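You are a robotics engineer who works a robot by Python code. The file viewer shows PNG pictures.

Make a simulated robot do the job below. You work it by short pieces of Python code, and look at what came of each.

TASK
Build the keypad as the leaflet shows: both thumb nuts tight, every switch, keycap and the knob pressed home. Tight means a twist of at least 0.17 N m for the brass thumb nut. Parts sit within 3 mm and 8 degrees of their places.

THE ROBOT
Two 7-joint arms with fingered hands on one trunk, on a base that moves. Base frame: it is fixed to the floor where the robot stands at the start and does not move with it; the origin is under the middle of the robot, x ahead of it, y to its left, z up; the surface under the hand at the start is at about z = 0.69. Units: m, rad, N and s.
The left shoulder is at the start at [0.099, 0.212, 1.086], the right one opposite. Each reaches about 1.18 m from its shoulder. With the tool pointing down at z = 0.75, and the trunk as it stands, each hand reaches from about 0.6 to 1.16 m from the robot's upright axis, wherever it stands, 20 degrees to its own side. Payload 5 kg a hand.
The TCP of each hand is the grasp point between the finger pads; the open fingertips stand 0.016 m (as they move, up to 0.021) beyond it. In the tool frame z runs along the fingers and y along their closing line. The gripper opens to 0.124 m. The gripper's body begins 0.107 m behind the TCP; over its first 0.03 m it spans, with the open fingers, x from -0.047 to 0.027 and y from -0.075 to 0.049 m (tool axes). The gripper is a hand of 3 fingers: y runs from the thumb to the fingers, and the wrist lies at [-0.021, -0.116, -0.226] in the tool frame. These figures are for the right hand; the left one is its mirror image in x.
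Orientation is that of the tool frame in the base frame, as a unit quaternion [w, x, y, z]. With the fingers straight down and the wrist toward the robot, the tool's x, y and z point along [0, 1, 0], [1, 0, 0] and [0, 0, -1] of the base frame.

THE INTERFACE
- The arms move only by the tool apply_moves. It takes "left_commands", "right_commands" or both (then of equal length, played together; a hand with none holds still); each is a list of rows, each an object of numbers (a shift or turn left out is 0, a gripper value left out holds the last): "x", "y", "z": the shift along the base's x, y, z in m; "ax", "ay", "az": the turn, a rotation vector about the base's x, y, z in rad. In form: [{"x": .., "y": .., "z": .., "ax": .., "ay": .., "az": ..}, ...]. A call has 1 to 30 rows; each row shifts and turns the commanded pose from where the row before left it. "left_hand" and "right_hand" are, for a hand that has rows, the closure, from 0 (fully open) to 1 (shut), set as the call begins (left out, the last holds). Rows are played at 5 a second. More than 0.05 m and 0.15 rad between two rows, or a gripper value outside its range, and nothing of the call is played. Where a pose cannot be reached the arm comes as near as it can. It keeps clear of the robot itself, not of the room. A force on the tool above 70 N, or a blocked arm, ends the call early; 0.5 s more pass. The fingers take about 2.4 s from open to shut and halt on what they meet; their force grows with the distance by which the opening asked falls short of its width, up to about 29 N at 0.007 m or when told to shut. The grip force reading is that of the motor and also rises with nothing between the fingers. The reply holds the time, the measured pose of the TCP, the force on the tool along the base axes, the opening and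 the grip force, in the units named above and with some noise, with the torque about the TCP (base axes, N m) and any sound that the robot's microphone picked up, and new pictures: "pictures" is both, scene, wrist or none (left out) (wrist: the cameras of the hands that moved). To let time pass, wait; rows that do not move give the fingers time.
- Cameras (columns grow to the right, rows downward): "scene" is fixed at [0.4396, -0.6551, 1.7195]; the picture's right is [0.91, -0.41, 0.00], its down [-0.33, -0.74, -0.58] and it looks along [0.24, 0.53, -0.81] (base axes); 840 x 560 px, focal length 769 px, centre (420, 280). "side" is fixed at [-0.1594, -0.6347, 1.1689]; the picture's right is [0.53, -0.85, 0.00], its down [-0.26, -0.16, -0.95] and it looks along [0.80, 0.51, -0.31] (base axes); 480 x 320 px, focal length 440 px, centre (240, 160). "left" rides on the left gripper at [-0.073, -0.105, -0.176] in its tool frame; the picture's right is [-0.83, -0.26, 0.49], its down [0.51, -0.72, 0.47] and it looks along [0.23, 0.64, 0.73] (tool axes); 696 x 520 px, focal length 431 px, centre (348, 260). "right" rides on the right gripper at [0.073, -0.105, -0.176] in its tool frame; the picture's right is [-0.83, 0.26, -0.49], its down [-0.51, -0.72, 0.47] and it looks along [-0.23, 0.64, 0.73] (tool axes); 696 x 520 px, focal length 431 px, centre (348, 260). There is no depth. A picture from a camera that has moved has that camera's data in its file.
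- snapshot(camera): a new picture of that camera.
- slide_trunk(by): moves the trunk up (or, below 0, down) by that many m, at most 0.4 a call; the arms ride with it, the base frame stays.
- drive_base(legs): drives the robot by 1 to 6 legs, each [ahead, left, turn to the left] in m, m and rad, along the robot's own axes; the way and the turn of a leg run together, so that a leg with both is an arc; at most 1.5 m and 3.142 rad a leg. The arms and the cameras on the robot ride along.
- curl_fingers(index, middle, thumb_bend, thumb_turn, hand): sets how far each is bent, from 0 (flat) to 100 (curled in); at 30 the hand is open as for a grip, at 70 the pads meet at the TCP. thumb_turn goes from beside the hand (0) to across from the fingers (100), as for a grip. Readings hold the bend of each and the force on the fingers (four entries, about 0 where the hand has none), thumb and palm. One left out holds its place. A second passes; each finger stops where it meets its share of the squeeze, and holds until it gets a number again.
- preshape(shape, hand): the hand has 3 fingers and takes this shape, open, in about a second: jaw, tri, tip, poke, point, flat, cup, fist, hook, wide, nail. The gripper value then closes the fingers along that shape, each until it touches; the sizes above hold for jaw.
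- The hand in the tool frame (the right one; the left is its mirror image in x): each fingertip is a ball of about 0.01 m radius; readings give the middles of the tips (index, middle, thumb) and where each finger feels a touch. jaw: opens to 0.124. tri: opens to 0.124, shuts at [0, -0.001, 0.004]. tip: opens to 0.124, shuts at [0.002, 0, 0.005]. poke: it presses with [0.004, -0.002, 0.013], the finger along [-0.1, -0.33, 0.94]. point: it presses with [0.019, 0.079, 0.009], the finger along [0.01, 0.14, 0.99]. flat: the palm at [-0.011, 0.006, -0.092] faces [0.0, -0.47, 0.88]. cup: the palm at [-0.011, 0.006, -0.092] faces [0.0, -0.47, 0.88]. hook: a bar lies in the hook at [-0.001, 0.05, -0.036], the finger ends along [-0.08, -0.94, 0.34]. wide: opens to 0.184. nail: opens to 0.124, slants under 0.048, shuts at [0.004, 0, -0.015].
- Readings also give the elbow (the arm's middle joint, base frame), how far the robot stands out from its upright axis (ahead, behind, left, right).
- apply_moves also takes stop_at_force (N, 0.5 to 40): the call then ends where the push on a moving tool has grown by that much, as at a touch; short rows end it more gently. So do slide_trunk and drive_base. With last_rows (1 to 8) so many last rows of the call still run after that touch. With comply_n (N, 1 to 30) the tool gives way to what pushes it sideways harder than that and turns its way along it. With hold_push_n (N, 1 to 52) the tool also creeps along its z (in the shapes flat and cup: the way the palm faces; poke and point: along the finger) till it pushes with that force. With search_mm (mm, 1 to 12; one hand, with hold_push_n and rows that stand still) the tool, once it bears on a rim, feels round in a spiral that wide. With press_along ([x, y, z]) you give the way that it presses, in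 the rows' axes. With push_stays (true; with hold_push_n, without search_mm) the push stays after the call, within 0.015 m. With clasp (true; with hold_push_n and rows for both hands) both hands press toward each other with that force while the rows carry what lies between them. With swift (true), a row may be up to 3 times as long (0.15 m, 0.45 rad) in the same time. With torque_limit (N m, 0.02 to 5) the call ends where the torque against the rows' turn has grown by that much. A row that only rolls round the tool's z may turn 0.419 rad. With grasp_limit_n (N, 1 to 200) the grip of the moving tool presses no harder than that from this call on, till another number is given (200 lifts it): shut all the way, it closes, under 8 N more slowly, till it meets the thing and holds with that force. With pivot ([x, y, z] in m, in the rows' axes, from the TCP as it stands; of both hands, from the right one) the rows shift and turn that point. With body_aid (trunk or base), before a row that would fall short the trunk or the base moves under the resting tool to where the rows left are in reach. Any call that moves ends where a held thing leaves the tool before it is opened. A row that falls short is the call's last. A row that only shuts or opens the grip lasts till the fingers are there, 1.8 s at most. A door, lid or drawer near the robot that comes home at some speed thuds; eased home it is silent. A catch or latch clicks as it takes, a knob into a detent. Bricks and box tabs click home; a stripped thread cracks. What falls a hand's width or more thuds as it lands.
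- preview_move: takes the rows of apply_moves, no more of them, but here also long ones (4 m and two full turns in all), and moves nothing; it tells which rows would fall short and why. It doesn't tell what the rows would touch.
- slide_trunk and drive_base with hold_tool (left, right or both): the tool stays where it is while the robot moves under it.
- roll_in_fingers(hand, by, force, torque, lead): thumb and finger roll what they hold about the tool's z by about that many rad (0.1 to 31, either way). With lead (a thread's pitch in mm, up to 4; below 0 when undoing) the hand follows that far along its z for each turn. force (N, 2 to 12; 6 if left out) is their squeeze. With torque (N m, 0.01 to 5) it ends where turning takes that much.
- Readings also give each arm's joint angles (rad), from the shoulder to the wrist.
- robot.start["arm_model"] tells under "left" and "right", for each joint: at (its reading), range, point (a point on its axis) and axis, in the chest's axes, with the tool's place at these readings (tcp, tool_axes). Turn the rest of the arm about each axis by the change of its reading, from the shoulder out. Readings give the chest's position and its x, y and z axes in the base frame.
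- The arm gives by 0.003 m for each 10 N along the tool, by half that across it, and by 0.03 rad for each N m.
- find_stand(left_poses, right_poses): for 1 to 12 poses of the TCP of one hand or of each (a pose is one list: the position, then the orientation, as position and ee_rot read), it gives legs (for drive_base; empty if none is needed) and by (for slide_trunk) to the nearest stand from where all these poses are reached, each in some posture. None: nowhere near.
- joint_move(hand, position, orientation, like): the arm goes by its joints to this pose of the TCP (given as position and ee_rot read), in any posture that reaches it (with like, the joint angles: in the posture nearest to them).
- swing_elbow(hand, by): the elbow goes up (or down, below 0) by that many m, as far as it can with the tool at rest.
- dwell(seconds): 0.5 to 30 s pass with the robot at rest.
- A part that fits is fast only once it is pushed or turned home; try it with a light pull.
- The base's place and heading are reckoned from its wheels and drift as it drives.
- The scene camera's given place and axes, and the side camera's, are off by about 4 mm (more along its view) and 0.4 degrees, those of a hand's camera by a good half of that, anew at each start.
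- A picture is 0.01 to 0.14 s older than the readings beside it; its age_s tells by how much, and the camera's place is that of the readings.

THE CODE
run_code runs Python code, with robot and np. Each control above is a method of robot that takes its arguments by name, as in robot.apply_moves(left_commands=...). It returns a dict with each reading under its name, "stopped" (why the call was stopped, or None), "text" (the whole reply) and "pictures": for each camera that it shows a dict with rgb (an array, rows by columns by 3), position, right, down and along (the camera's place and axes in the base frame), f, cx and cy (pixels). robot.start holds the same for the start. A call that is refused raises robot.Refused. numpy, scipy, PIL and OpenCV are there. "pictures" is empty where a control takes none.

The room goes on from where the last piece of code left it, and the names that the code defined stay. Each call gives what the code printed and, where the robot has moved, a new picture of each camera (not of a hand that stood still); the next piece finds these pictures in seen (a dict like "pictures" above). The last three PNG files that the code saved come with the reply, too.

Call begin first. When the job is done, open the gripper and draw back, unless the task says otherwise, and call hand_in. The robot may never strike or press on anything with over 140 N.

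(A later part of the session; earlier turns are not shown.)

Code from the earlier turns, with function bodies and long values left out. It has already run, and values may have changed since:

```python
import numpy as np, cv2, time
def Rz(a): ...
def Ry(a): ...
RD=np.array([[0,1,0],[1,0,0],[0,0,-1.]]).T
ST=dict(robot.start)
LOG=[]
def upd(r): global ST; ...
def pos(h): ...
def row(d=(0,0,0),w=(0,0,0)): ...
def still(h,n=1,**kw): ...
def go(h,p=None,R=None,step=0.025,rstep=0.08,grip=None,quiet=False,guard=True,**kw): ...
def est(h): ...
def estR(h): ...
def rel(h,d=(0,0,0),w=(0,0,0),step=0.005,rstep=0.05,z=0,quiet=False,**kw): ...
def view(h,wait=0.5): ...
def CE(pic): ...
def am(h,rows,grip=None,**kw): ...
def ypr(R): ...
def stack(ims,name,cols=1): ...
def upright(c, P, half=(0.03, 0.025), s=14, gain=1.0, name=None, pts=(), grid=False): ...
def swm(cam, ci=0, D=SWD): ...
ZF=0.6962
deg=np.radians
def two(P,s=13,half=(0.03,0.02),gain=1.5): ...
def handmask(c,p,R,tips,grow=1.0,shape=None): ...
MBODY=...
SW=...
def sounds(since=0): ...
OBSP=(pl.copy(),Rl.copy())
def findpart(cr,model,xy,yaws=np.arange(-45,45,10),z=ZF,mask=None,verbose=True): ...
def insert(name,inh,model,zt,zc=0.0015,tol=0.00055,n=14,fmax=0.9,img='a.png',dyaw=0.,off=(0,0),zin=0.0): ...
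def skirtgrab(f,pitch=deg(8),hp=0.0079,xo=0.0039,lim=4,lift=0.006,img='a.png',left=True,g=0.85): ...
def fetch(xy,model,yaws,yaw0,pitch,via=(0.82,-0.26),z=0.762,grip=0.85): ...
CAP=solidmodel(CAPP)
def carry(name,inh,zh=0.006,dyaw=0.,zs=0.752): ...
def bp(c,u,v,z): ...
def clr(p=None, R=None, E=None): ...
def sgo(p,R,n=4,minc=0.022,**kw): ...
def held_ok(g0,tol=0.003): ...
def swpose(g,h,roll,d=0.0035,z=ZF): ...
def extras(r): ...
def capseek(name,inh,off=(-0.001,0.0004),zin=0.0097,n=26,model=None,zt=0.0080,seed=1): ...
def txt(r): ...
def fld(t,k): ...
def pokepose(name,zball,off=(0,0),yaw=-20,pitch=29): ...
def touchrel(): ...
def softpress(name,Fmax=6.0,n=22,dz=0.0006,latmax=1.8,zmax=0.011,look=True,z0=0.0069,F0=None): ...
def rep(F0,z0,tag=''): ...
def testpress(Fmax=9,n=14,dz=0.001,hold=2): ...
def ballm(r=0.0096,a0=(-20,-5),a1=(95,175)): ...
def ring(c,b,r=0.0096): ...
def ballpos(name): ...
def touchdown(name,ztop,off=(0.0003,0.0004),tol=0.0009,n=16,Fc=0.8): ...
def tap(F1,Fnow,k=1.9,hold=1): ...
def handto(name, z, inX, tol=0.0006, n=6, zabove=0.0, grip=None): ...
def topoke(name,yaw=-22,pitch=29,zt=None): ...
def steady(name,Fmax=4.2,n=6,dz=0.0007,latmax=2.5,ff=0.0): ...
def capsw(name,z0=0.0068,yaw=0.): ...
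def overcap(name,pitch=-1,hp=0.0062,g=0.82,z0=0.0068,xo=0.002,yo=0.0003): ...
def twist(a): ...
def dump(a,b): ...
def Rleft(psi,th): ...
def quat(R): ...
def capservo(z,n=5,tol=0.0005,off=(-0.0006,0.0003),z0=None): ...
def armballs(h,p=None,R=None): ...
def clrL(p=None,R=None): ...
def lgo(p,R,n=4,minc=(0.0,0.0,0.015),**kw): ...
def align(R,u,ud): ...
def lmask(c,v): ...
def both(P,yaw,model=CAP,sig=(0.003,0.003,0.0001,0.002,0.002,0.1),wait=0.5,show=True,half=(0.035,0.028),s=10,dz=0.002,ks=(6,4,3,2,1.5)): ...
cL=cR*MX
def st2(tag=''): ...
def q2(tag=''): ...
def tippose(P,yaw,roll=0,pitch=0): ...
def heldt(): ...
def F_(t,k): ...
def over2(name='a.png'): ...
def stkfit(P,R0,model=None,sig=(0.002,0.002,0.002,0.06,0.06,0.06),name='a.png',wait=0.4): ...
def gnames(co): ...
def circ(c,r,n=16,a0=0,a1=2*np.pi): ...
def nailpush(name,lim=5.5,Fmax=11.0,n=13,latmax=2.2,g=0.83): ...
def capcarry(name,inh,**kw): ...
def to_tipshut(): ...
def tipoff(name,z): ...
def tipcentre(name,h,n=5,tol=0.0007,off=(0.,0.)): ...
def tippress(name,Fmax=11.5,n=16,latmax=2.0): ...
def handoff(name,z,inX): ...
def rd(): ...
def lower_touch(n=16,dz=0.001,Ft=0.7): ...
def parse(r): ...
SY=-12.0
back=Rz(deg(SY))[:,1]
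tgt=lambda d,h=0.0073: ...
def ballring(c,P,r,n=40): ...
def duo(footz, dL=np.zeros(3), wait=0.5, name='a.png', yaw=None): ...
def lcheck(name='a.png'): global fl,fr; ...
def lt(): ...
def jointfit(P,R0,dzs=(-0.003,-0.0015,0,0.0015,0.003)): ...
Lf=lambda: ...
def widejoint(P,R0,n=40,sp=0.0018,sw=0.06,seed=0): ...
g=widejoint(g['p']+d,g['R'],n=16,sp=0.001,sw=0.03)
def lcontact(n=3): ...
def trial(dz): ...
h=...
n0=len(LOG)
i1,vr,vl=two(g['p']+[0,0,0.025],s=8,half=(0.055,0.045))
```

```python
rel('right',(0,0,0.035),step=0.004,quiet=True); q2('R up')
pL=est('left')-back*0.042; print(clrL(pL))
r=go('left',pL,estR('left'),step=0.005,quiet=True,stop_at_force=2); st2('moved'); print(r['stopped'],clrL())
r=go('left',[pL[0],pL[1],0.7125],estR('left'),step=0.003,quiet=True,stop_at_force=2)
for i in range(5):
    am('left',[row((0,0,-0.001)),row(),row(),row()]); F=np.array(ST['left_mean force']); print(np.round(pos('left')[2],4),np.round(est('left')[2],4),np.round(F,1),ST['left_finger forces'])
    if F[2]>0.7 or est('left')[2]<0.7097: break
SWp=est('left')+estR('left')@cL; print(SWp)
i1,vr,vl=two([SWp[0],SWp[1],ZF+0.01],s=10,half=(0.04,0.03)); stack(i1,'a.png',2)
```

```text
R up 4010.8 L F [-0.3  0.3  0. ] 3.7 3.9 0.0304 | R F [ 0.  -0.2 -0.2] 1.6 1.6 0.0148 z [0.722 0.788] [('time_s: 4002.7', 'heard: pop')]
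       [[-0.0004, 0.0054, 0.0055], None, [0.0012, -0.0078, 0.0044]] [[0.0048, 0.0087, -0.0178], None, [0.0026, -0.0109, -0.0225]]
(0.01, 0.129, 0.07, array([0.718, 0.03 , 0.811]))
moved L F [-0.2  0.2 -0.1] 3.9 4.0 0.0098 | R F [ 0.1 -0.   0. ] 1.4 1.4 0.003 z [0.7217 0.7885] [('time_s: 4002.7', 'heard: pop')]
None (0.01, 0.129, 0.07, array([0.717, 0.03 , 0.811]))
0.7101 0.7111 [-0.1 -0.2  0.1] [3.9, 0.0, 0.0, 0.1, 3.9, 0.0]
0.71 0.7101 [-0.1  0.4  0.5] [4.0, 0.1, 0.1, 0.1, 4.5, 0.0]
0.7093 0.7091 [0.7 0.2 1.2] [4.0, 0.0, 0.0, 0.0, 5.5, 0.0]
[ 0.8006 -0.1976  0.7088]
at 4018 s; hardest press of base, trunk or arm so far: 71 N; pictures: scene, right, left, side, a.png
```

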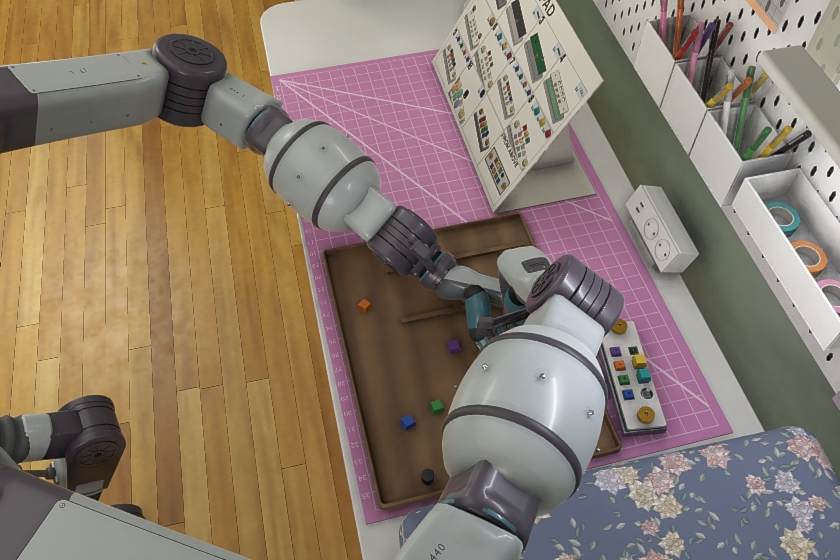

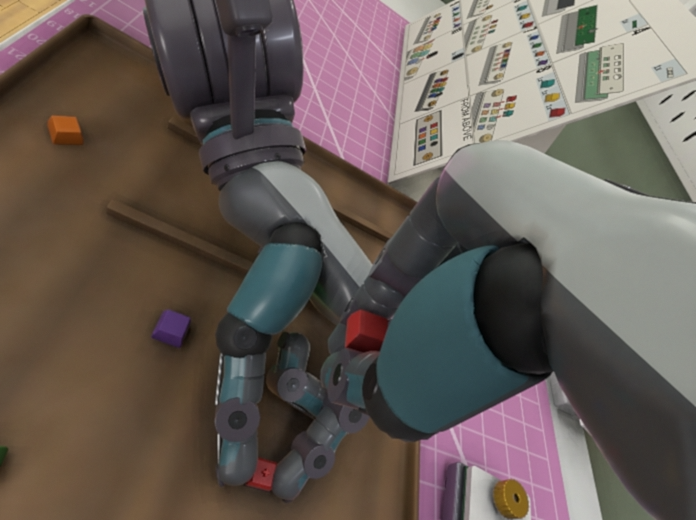

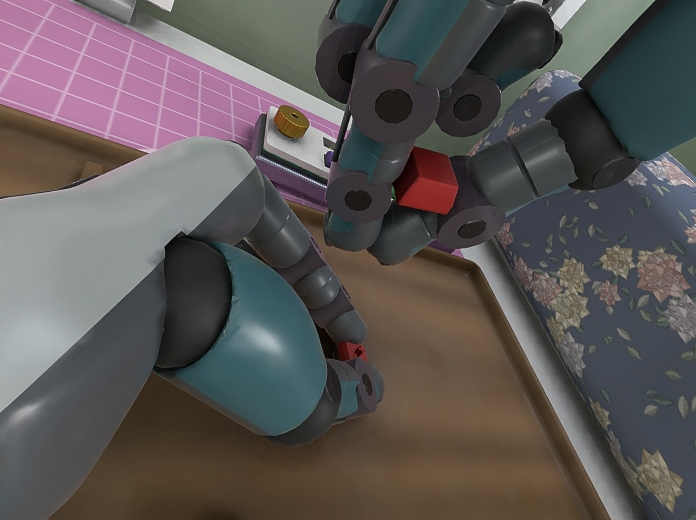

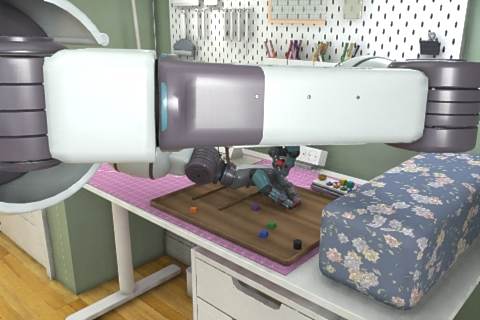

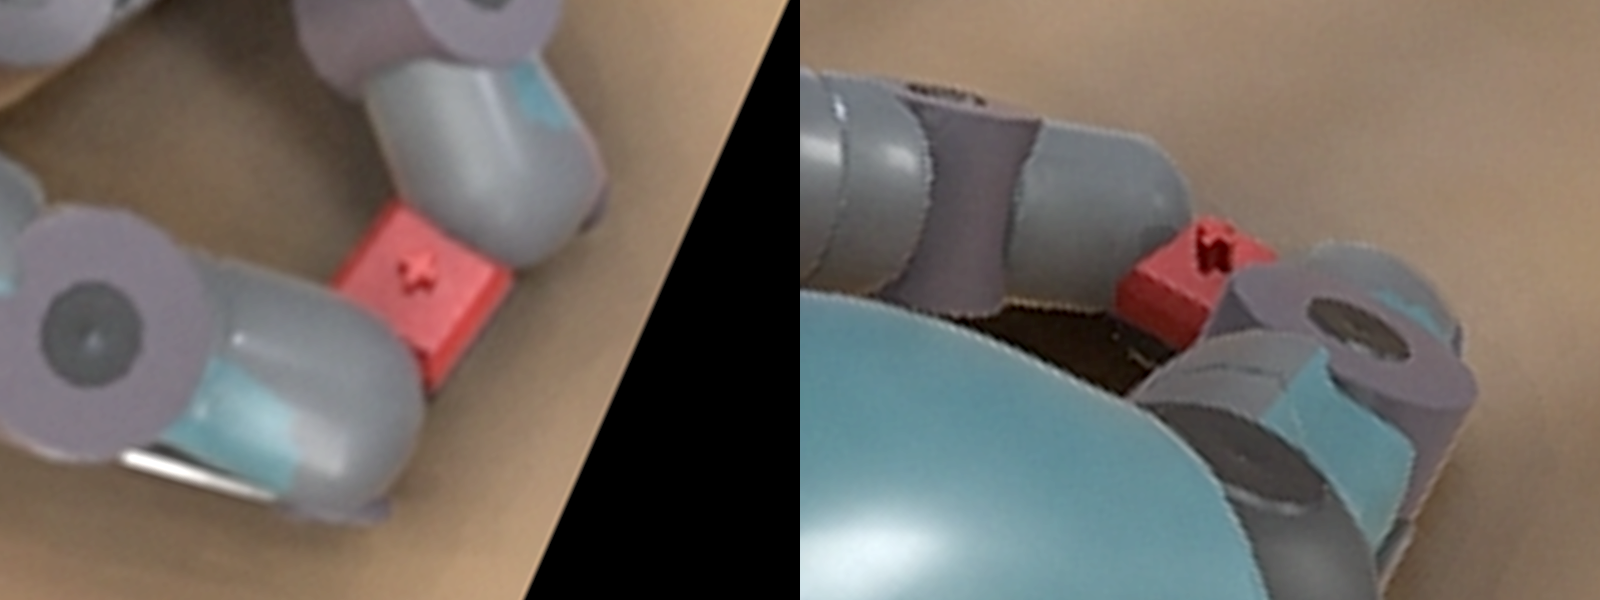

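```python
am('left',[row((0,0,0.0012)),row(),row()])
still('left',5,grip=0.84); print(ST['left_finger forces'],ST['left_mean force'])
rel('left',(0,0,0.008),step=0.002,quiet=True,stop_at_force=2)
rel('left',back*0.045+[0,0,0.01],step=0.005,quiet=True,stop_at_force=2); st2('back')
fs,cs,ms,ims=both(np.array([SWp[0],SWp[1],ZF]),deg(SY),model=swm)
rel('left',back*0.04+[0,0,0.005],step=0.006,quiet=True,stop_at_force=2,grip=0.78); st2('back')
stack(ims,'a.png',2); SWxy=fs[0]['p'][:2].copy(); SWyaw=ypr(fs[0]['R'])[0]
```

```text
[0.0, 0.0, 0.0, 0.1, 0.1, 0.0] [0.13, -0.17, 0.16]
back L F [ 0.  -0.2  0.3] 0.0 0.0 0.0183 | R F [ 0.7 -0.1  0. ] 1.7 1.6 0.0024 z [0.728  0.7885] [('time_s: 4002.7', 'heard: pop')]
   R [ 0.8024 -0.1962  0.6962] [-9.5  0.  -0. ] 69 77
   L [ 0.7998 -0.1966  0.6962] [-10.8  -0.   -0. ] 43 50
back L F [-0.1 -0.1  0.1] 0.1 0.0 0.028 | R F [-0.1  0.   0. ] 1.7 1.6 0.0024 z [0.733  0.7885] [('time_s: 4002.7', 'heard: pop')]
at 4028 s; hardest press of base, trunk or arm so far: 71 N; pictures: scene, left, side, a.png
```

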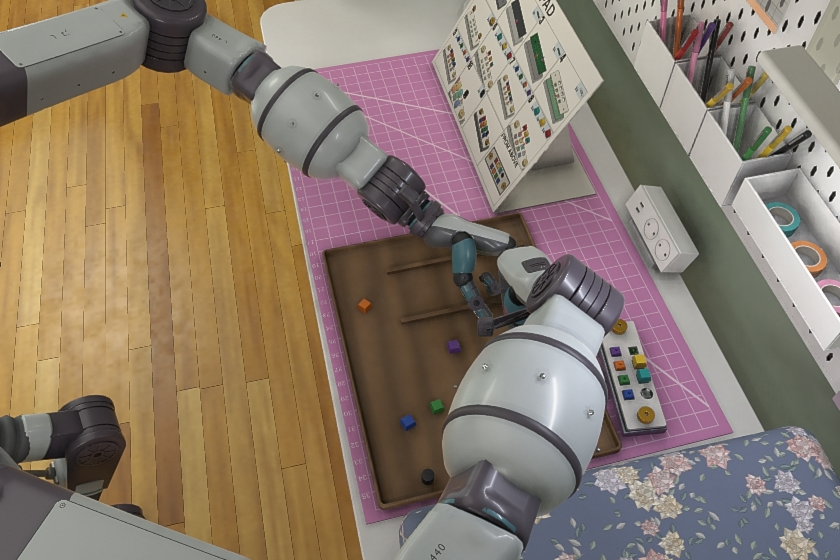

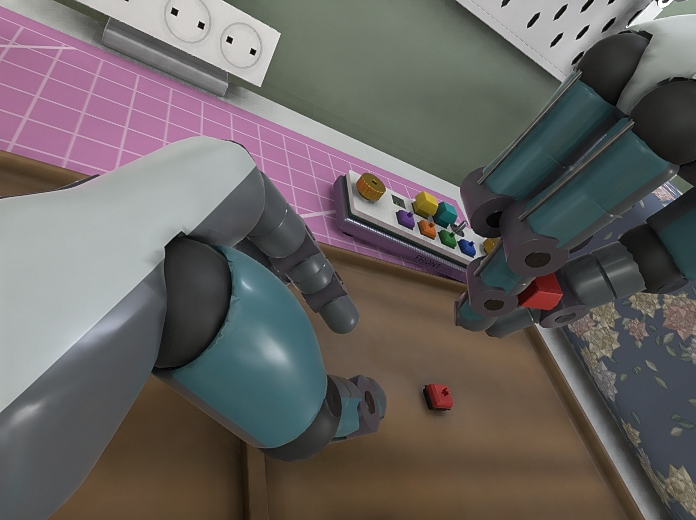

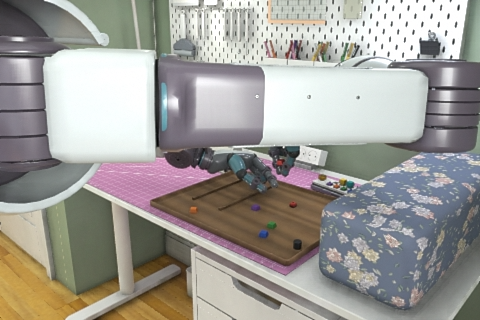

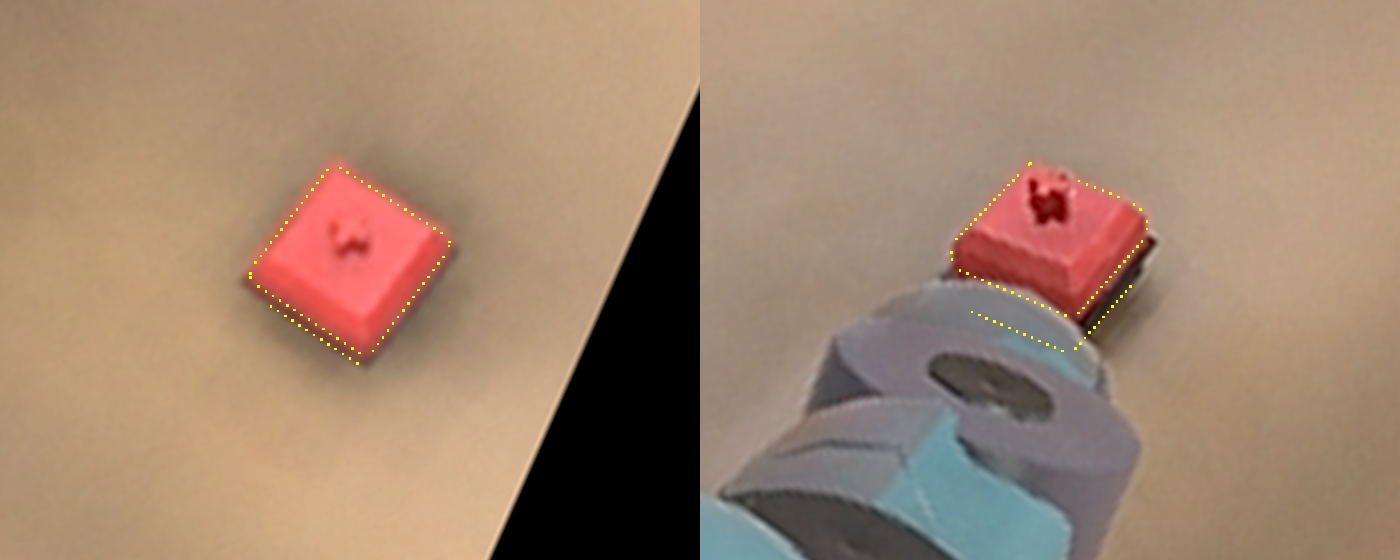

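```python
go('left',np.array([0.8335,-0.0721,0.7756]),estR('left'),step=0.008,quiet=True,stop_at_force=2); print(clrL())
p,R=tippose([0.815,-0.148,ZF+0.0160],SY+90)
r=sgo(p+[0,0,0.01],R,2,step=0.008,stop_at_force=2); go('right',p,R,step=0.002,quiet=True,stop_at_force=1.5); st2('low'); print(ST['right_touch'])
n0=len(LOG)
i0,vr,vl=two([0.815,-0.148,ZF+0.02],s=8,half=(0.055,0.04))
still('right',5,grip=0.80); st2('open')
i1,vr,vl=two([0.815,-0.148,ZF+0.02],s=8,half=(0.055,0.04)); stack(i0+i1,'a.png',2)
```

```text
(0.064, 0.025, 0.135, array([0.748, 0.152, 0.865]))
  stage 1 gap to cover 0.074 table 0.205 bin 0.193 elbow [0.4475, -0.54, 1.0468] 
  stage 2 gap to cover 0.050 table 0.176 bin 0.195 elbow [0.4513, -0.5363, 1.0332] 
low L F [-0.5  0.3 -0. ] 0.0 0.0 0.028 | R F [-0.   0.2  0.3] 3.5 3.3 0.0008 z [0.7761 0.7162] [('time_s: 4002.7', 'heard: pop')]
[[0.0051, 0.0052, -0.0183], None, [0.0044, -0.011, -0.0227]]
open L F [-0.2 -0.5  0.1] 0.1 0.0 0.028 | R F [0.3 0.2 0. ] 0.0 0.0 0.024 z [0.7761 0.7162] []
at 4041 s; hardest press of base, trunk or arm so far: 71 N; pictures: scene, right, left, side, a.png
```

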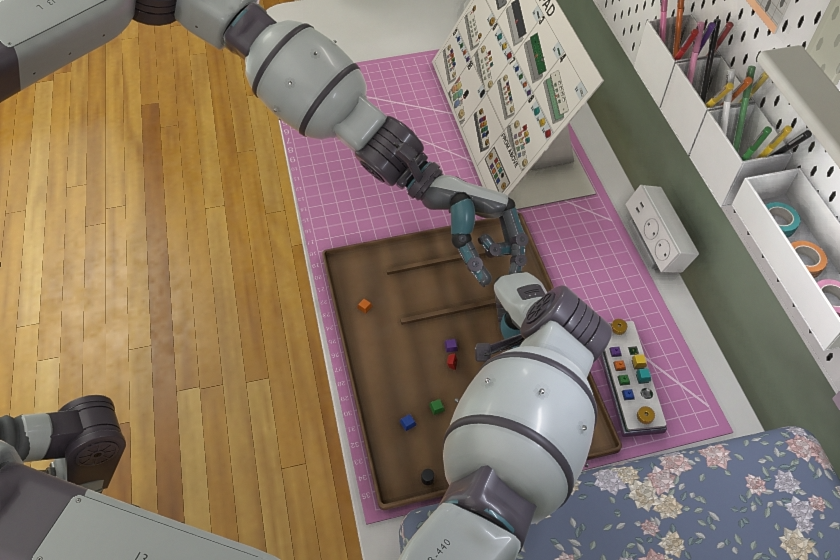

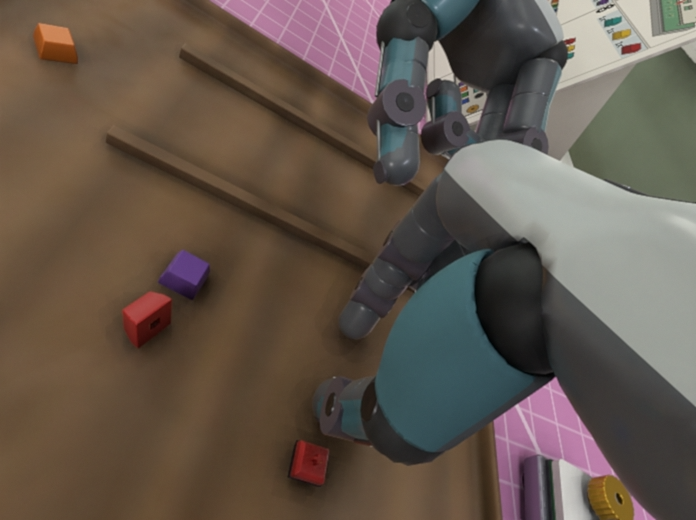

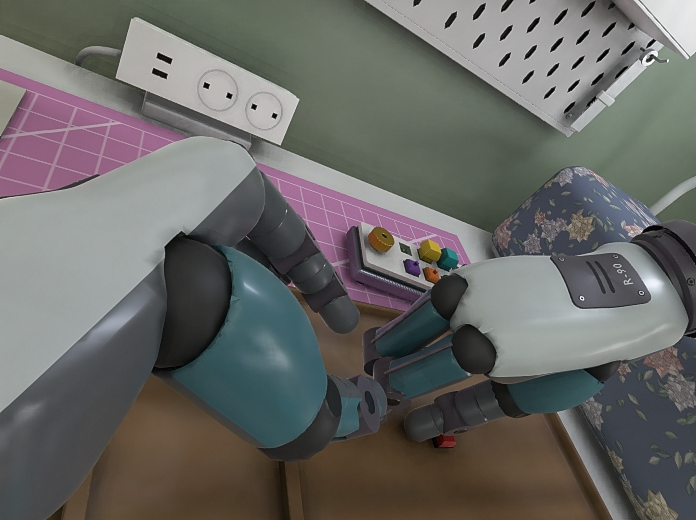

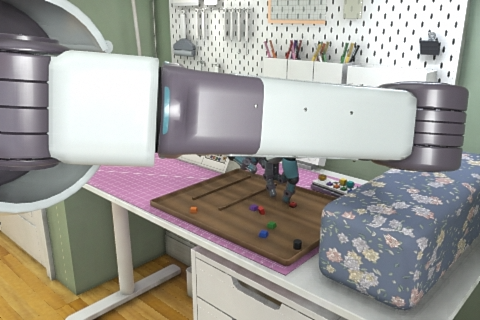

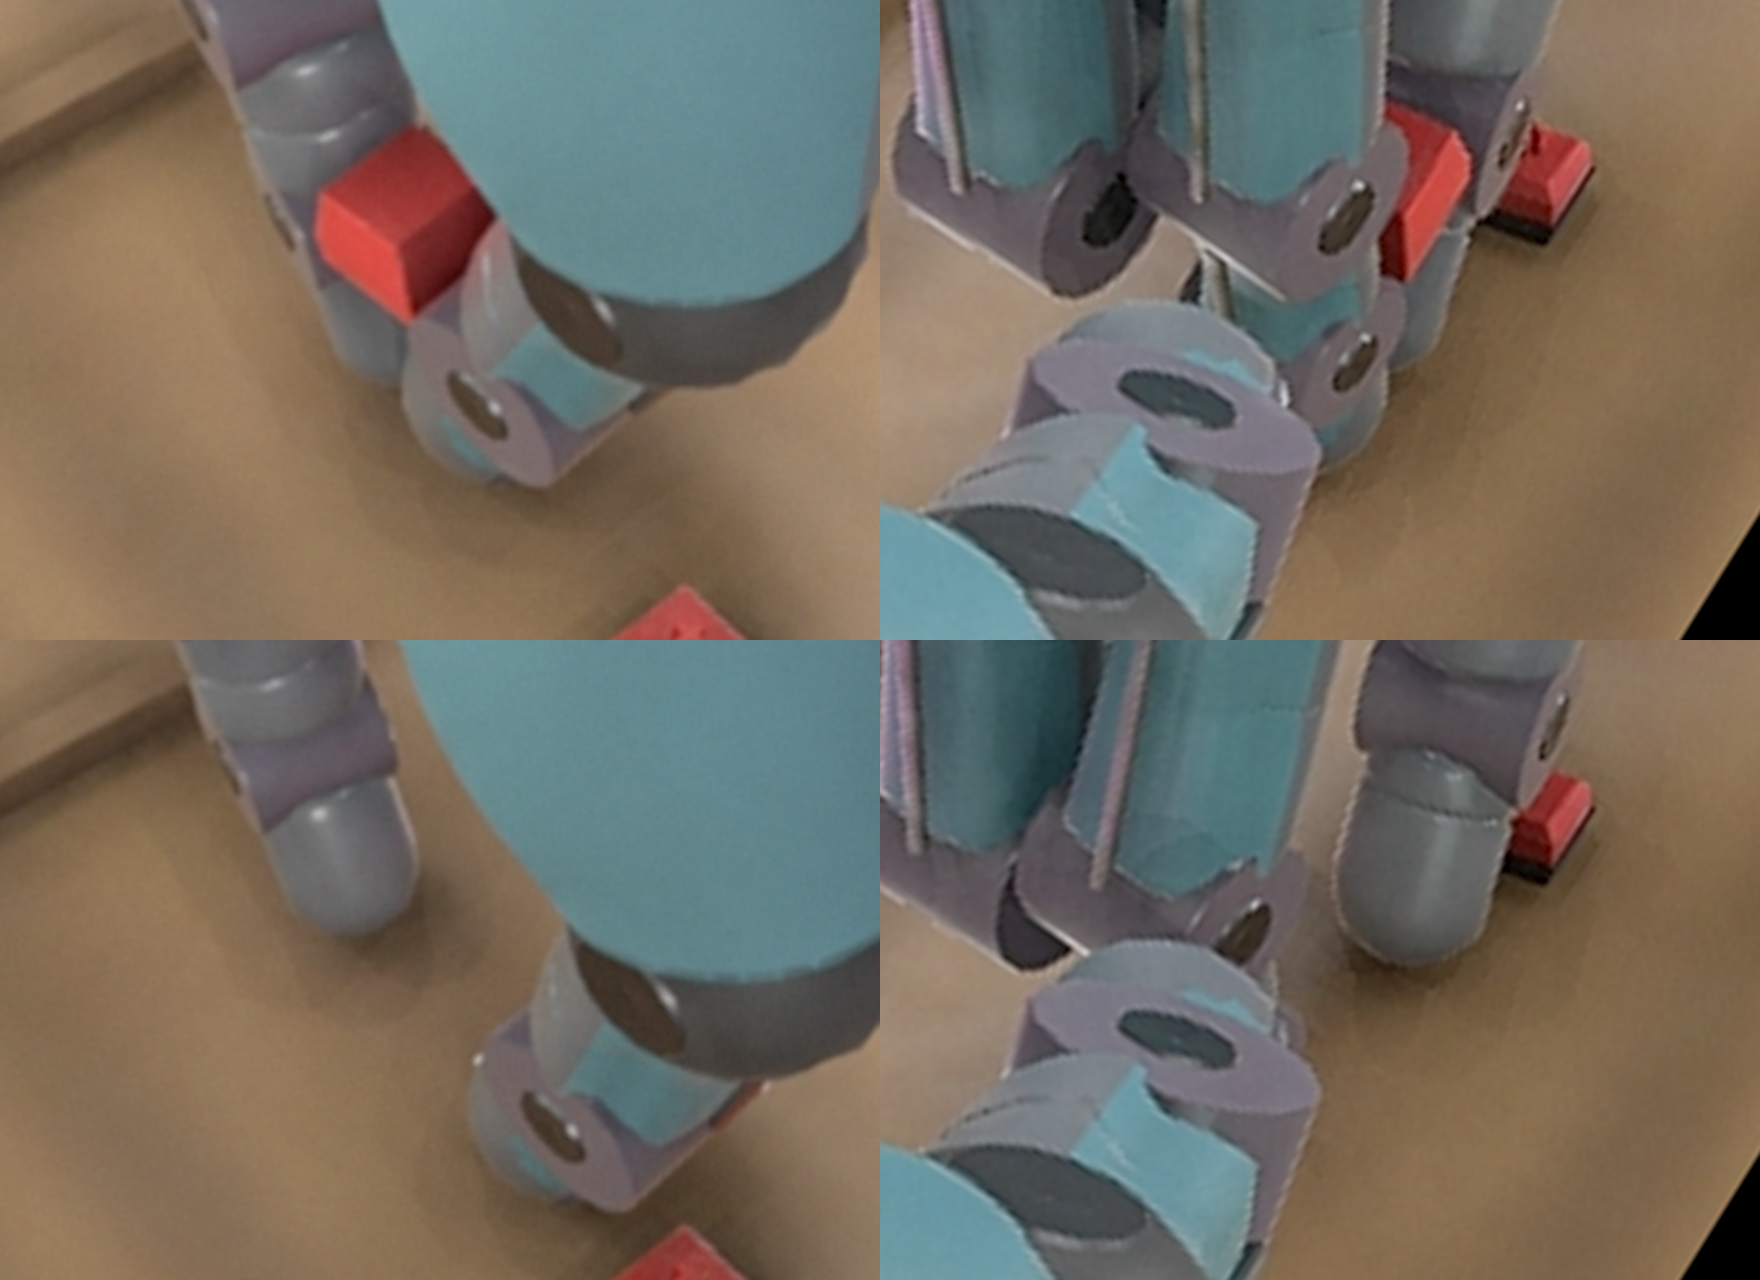

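```python
rel('right',(0,0,0.04),step=0.005,quiet=True)
vr=view('right'); cr=CE(vr); mk=handmask(cr,est('right'),estR('right'),vr['tips'])|MBODY
cv2.imwrite('tmp.png',np.zeros((2,2,3),np.uint8))
Pc=np.array([0.722,-0.138,ZF+0.006])
v=upright(cr,Pc,(0.05,0.04),11,1.5); stack([v['im']],'a.png',1); vcap=v; crcap=cr; mkcap=mk
upd(robot.preshape(shape='fist',hand='left')); still('left',6,grip=1.0)
r=lgo(est('left')+[0,0.02,0.05],estR('left'),n=1,minc=(0,-0.05,0.03))
if r is not None: r=lgo([0.955,-0.11,0.845],OBSP[1],n=6,minc=(0,-0.05,0.03))
if r is not None: r=lgo(OBSP[0],OBSP[1],n=3,minc=(0,-0.06,0.03))
```

```text
stage 1 gap to table 0.114 leaflet 0.017 right arm 0.130 elbow [0.4953, 0.4837, 1.1057]  []
  stage 1 gap to table 0.127 leaflet 0.008 right arm 0.118 elbow [0.5057, 0.4668, 1.0967]  []
  stage 2 gap to table 0.138 leaflet 0.013 right arm 0.107 elbow [0.5119, 0.4592, 1.083]  []
  stage 3 gap to table 0.149 leaflet 0.025 right arm 0.099 elbow [0.5176, 0.4434, 1.079]  []
  stage 4 gap to table 0.156 leaflet 0.019 right arm 0.091 elbow [0.5254, 0.4303, 1.0696]  []
  stage 5 gap to table 0.163 leaflet 0.015 right arm 0.084 elbow [0.5336, 0.4142, 1.0601]  []
  stage 6 gap to table 0.165 leaflet 0.018 right arm 0.079 elbow [0.542, 0.3946, 1.0541]  []
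  stage 1 gap to table 0.149 leaflet -0.005 right arm 0.077 elbow [0.5455, 0.3721, 1.0427]  []
  stage 2 gap to table 0.132 leaflet -0.027 right arm 0.080 elbow [0.5577, 0.3421, 1.0306]  []
  stage 3 gap to table 0.116 leaflet -0.044 right arm 0.086 elbow [0.5629, 0.3164, 1.023]  []
at 4057 s; hardest press of base, trunk or arm so far: 71 N; pictures: scene, right, left, side, a.png
```

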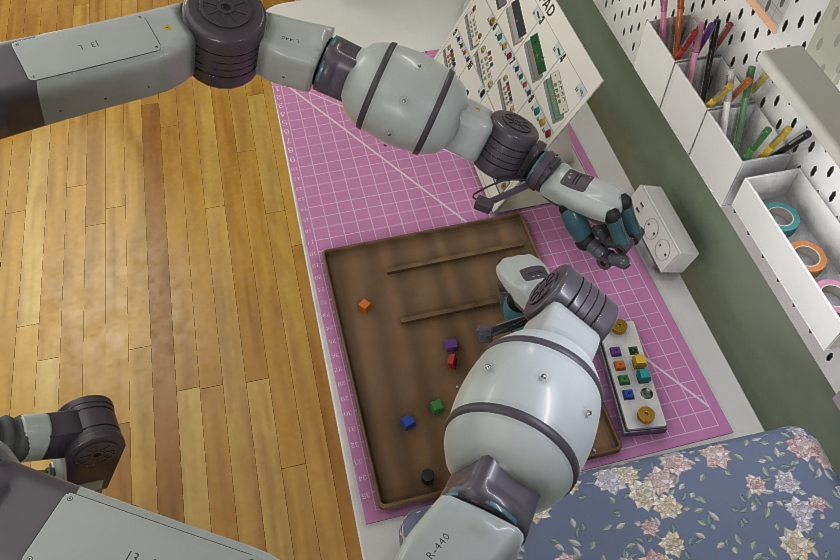

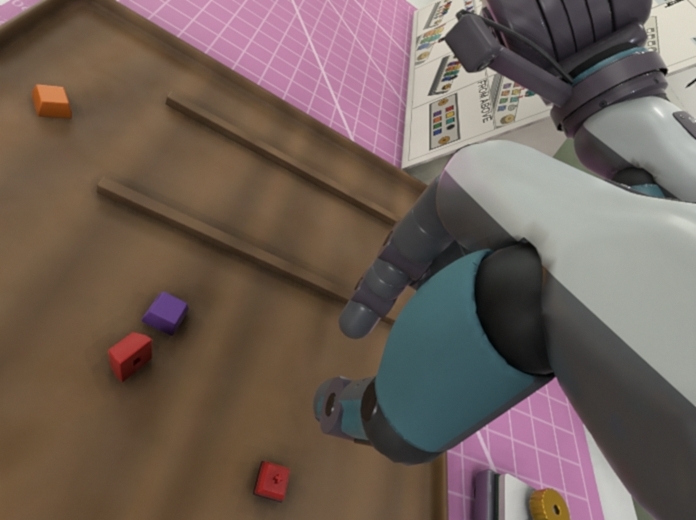

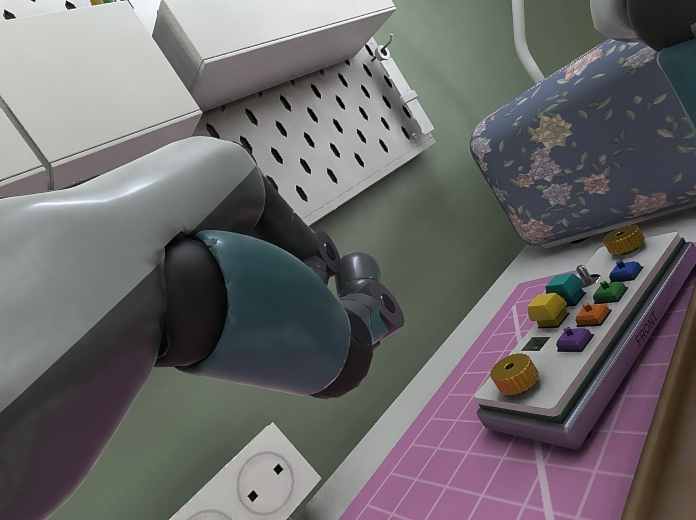

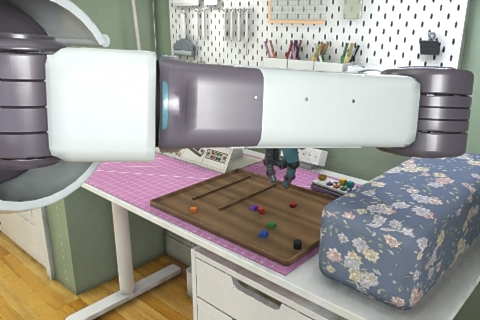

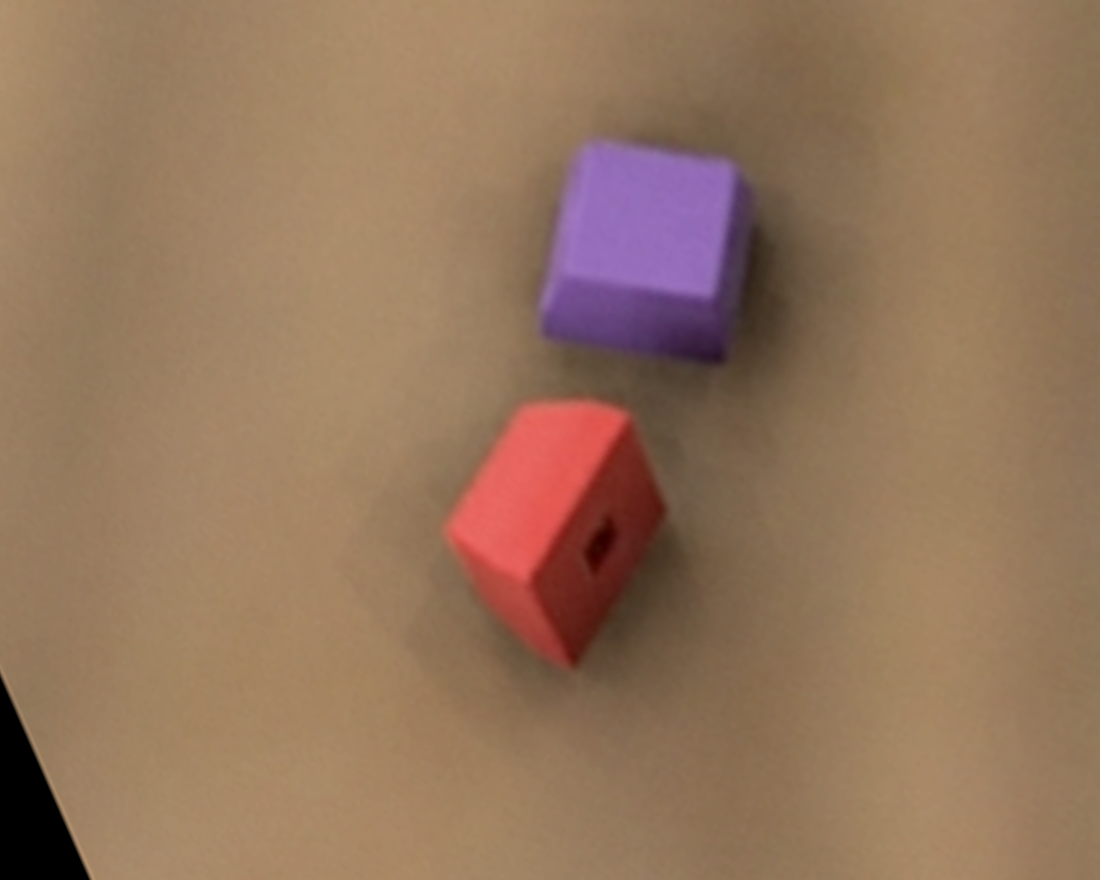

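```python
A=bp(vcap,573,668,ZF); B=bp(vcap,667,510,ZF); print(A,B,np.linalg.norm(A-B),np.degrees(np.arctan2(*(B-A)[[1,0]])))
fP=findpart(crcap,CAP,bp(vcap,650,250,ZF+0.005)[:2],[-40,-20,0,20],mask=mkcap)
RA,RB=A.copy(),B.copy()
R=Rz(deg(-15))@Ry(deg(4))@RD
r=sgo([SWxy[0],SWxy[1]-0.004,0.765],R,5)
f=fetch(SWxy,swm,[SWyaw],deg(-15),deg(-4))
```

```text
[ 0.722  -0.1579  0.6962] [ 0.7323 -0.1435  0.6962] 0.01762711578084351 54.464523642041414
  part [ 0.7332 -0.1188  0.6962] yaw -16.0 inl 76 102
  stage 1 gap to cover 0.084 table 0.209 bin 0.226 elbow [0.4355, -0.556, 1.0756] 
  stage 2 gap to cover 0.094 table 0.215 bin 0.257 elbow [0.4275, -0.5611, 1.0944] 
  stage 3 gap to cover 0.099 table 0.219 bin 0.284 elbow [0.4267, -0.5612, 1.0971] 
  stage 4 gap to cover 0.109 table 0.224 bin 0.300 elbow [0.434, -0.5565, 1.1064] 
  stage 5 gap to cover 0.119 table 0.229 bin 0.305 elbow [0.4425, -0.5423, 1.1061] 
R t=4069.9 p=[ 0.8025 -0.2003  0.761 ] est=[ 0.8025 -0.2003  0.7614] F=[0.0, -0.3, -0.1] T=[0.02, -0.01, -0.01] gap=0.0194 gf=0.1 elz=1.10
  part [ 0.8008 -0.1967  0.6962] yaw -11.4 inl 70 90
at 4070 s; hardest press of base, trunk or arm so far: 71 N; pictures: scene, right, side
```

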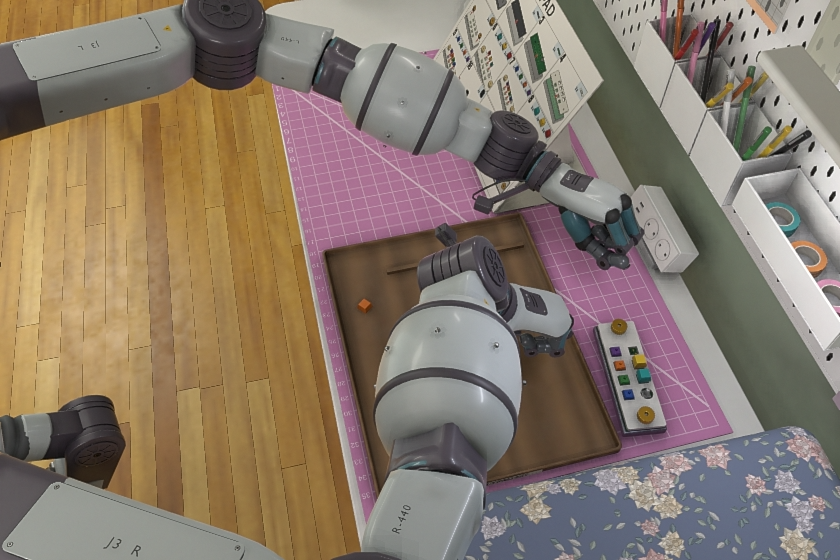

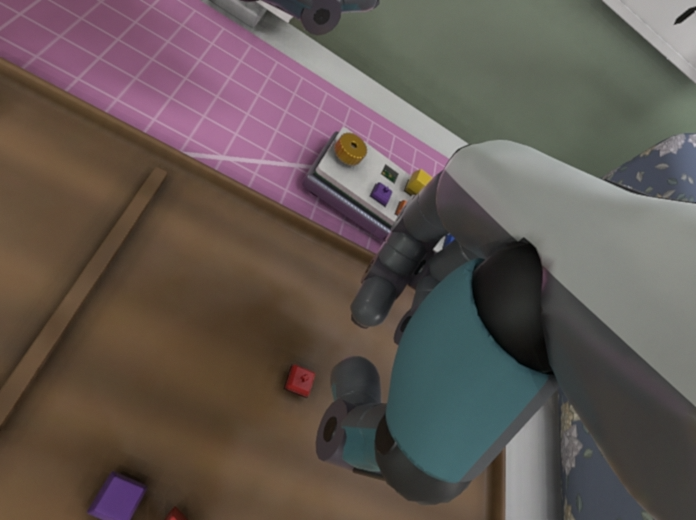

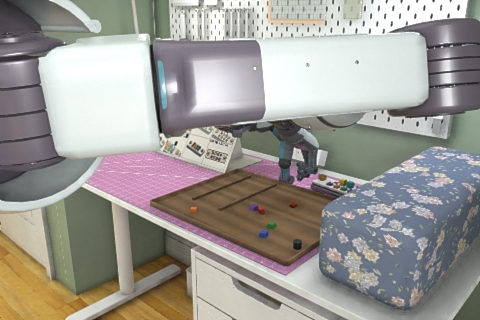

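```python
inh=skirtgrab(f,pitch=deg(-4),hp=0.008,xo=0.0045,left=False); print(clr()); g0=ST['right_finger_gap']
```

```text
part [ 0.802  -0.1972  0.6962] yaw -10.7 inl 49 66
  part [ 0.8011 -0.197   0.6962] yaw -8.2 inl 45 61
R t=4075.6 p=[ 0.7987 -0.202   0.6983] est=[ 0.7999 -0.2015  0.6986] F=[-0.5, -0.2, 0.6] T=[0.02, -0.01, -0.03] gap=0.0194 gf=0.0 elz=1.07
R t=4079.3 p=[ 0.7987 -0.202   0.6984] est=[ 0.7999 -0.2015  0.6986] F=[0.4, 0.1, -0.8] T=[0.0, 0.01, 0.0] gap=0.0064 gf=4.8 elz=1.07 |left_mean force: [-0.23, -0.08, -0.18] |right_mean force: [-0.07, 0.29, 0.11] |right_touch: [[-0.0011, 0.0059, -0.0065], None, [-0.0008, -0.0089, -0.0061]] |hardest press of base, trunk or arm so far: 71 N |stops so far: 1
  tips [[0.0063, 0.0129, -0.0135], [-0.0128, -0.0045, -0.0665], [0.0032, -0.0162, -0.0156]] forces [4.3, 0.1, 0.0, 0.0, 4.3, 0.0] gap 0.0064 gf 4.8
  tips [[0.0063, 0.0129, -0.0135], [-0.0128, -0.0045, -0.0665], [0.0032, -0.0162, -0.0156]] forces [4.3, 0.0, 0.0, 0.0, 4.4, 0.0] gap 0.0064 gf 3.8
  in hand [ 0.5  5.7 -2.4] yaw 5.5 tilt [ 0.1 -0.8] inl 34 47
(np.float64(0.074), np.float64(0.168), np.float64(0.311), array([ 0.697, -0.199,  0.938]))
at 4081 s; hardest press of base, trunk or arm so far: 71 N; pictures: scene, right, side, a.png
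```

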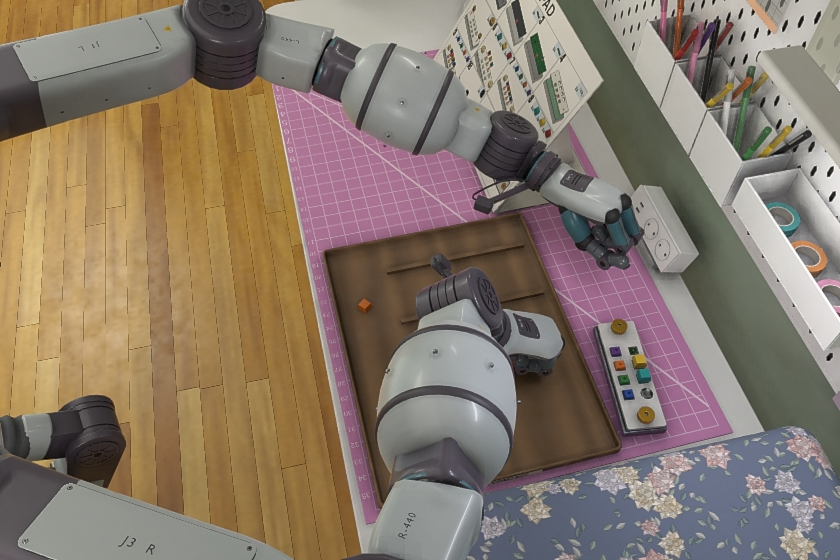

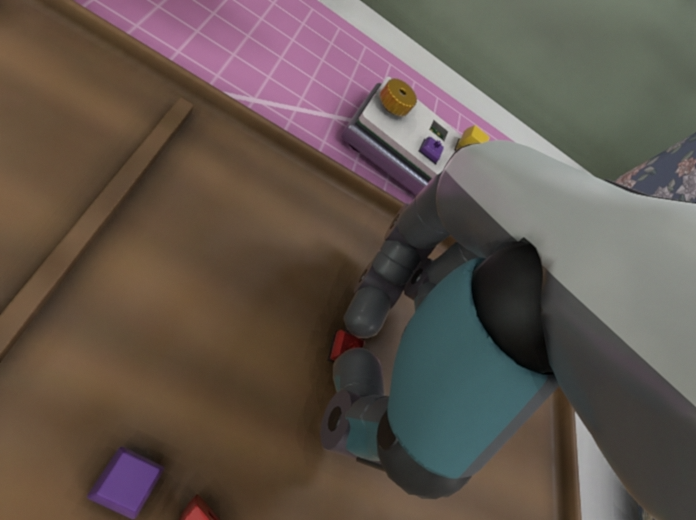

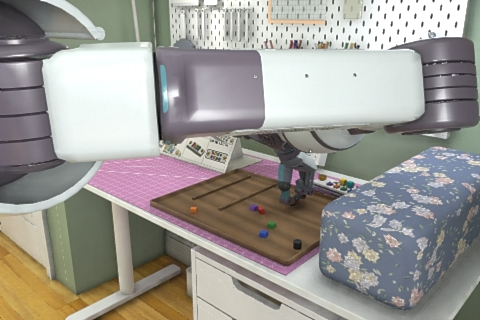

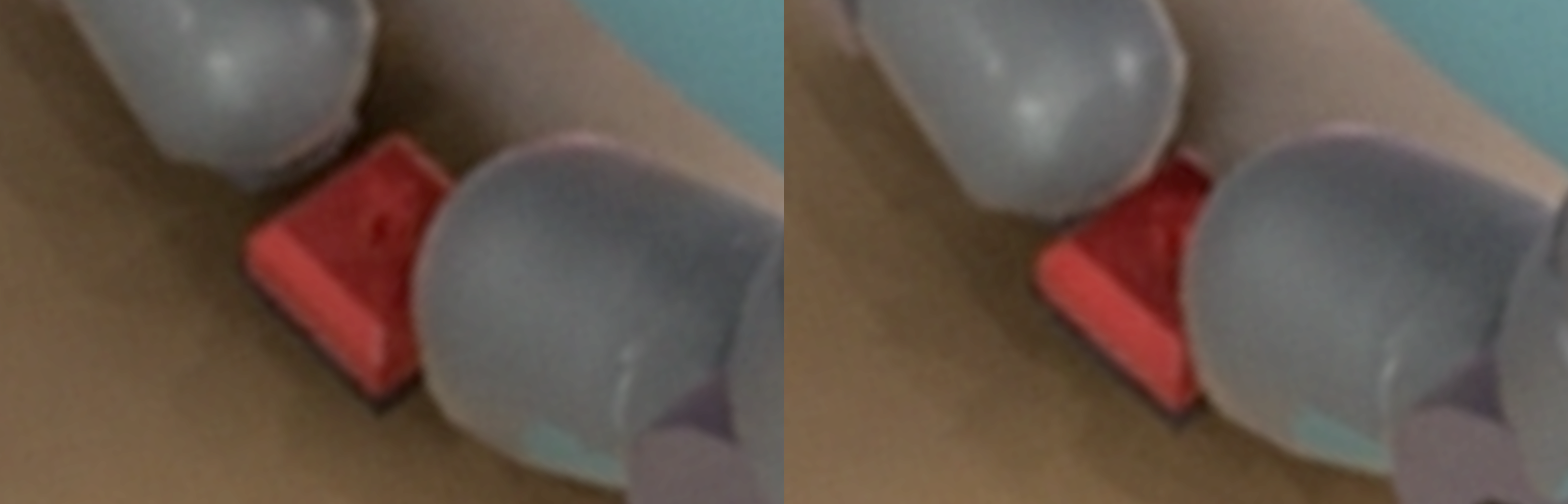

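```python
n0=len(LOG)
rel('right',(0,0,0.03),step=0.005,quiet=True)
if held_ok(g0):
    carry('red',inh,zh=0.008); print(clr(),clrL())
    if held_ok(g0): f=insert('red',inh,SW,-0.0012)
```

```text
gap 0.0064 4.3 4.3 held
R t=4089.3 p=[ 0.9755 -0.2539  0.7288] est=[ 0.9741 -0.2535  0.7285] F=[0.7, 0.7, 0.1] T=[0.03, -0.04, 0.01] gap=0.0064 gf=3.7 elz=1.07 eR=[0.002, -0.005, -0.005] |right_touch: [[0.0, 0.0061, -0.0055], None, [-0.0012, -0.0084, -0.0053]] |hardest press of base, trunk or arm so far: 71 N |stops so far: 1
(np.float64(0.101), np.float64(0.192), np.float64(0.13), array([ 0.874, -0.232,  0.962])) (0.116, -0.044, 0.038, array([0.906, 0.073, 0.885]))
   gap 0.0064 4.2 4.2 held
  seen [ 2.57 -1.9   8.59] [-1.7 -1.7  0.3] inl 85 129 F [-0.   0.3  0.2]
  seen [-2.42  0.26  7.82] [ 0.8 -0.5 -1. ] inl 113 129 F [-0.2 -0.1 -0.4]
  seen [-0.55  0.1   6.78] [ 0.1 -0.3 -1.3] inl 112 131 F [-0.2  0.   0.3]
  seen [-0.6   0.21  5.04] [ 0.6 -0.4 -1.7] inl 99 132 F [-0.2 -0.3 -0.3]
  seen [-0.62 -0.03  4.07] [ 0.4 -0.5 -3.6] inl 109 129 F [-0.1  0.2 -0.1]
  seen [-0.87  0.03  3.41] [ 0.4 -0.7 -4.6] inl 114 129 F [ 0.1 -0.2 -0.2]
  seen [-0.89  0.12  2.13] [ 0.1  0.1 -3.6] inl 100 131 F [-0.2  0.1  0.4]
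  seen [-1.02  0.21  2.17] [ 0.   0.5 -2.9] inl 98 130 F [ 0.   0.3 -0.1]
  seen [-0.05 -0.01  2.14] [ 0.1  0.8 -4. ] inl 109 131 F [ 0.  -0.4 -0.2]
   hand [-0.96  0.11  1.1 ] F [-0.2 -0.2 -0.5] 0.0064 4.2 4.3
   hand [0.17 1.01 0.99] F [ 0.1 -0.1  0.2] 0.0064 4.3 4.4
   hand [ 0.07 -0.    0.94] F [0.1 0.1 0.1] 0.0064 4.2 4.3
   hand [0.06 0.03 0.91] F [0.3 0.2 0.2] 0.0064 4.2 4.2
   hand [ 0.67 -0.9   0.2 ] F [-1.2  0.7  0.2] 0.0063 4.0 5.2
   hand [ 0.69 -0.97  0.27] F [0.  0.7 0.2] 0.0063 4.4 4.6
   hand [ 0.65 -0.92  0.27] F [-0.1  0.1  0.2] 0.0063 4.4 4.5
   hand [-0.24  0.2   1.33] F [0.3 0.2 0.1] 0.0063 4.5 4.5
   hand [-0.26  0.22 -0.1 ] F [0.1 0.1 0.2] 0.0063 4.4 4.5
   hand [-0.53  0.68 -0.21] F [-1.2 -1.   1.8] 0.0063 4.1 5.0
  insert ends: force
at 4107 s; hardest press of base, trunk or arm so far: 71 N; pictures: scene, right, left, side, a.png
```

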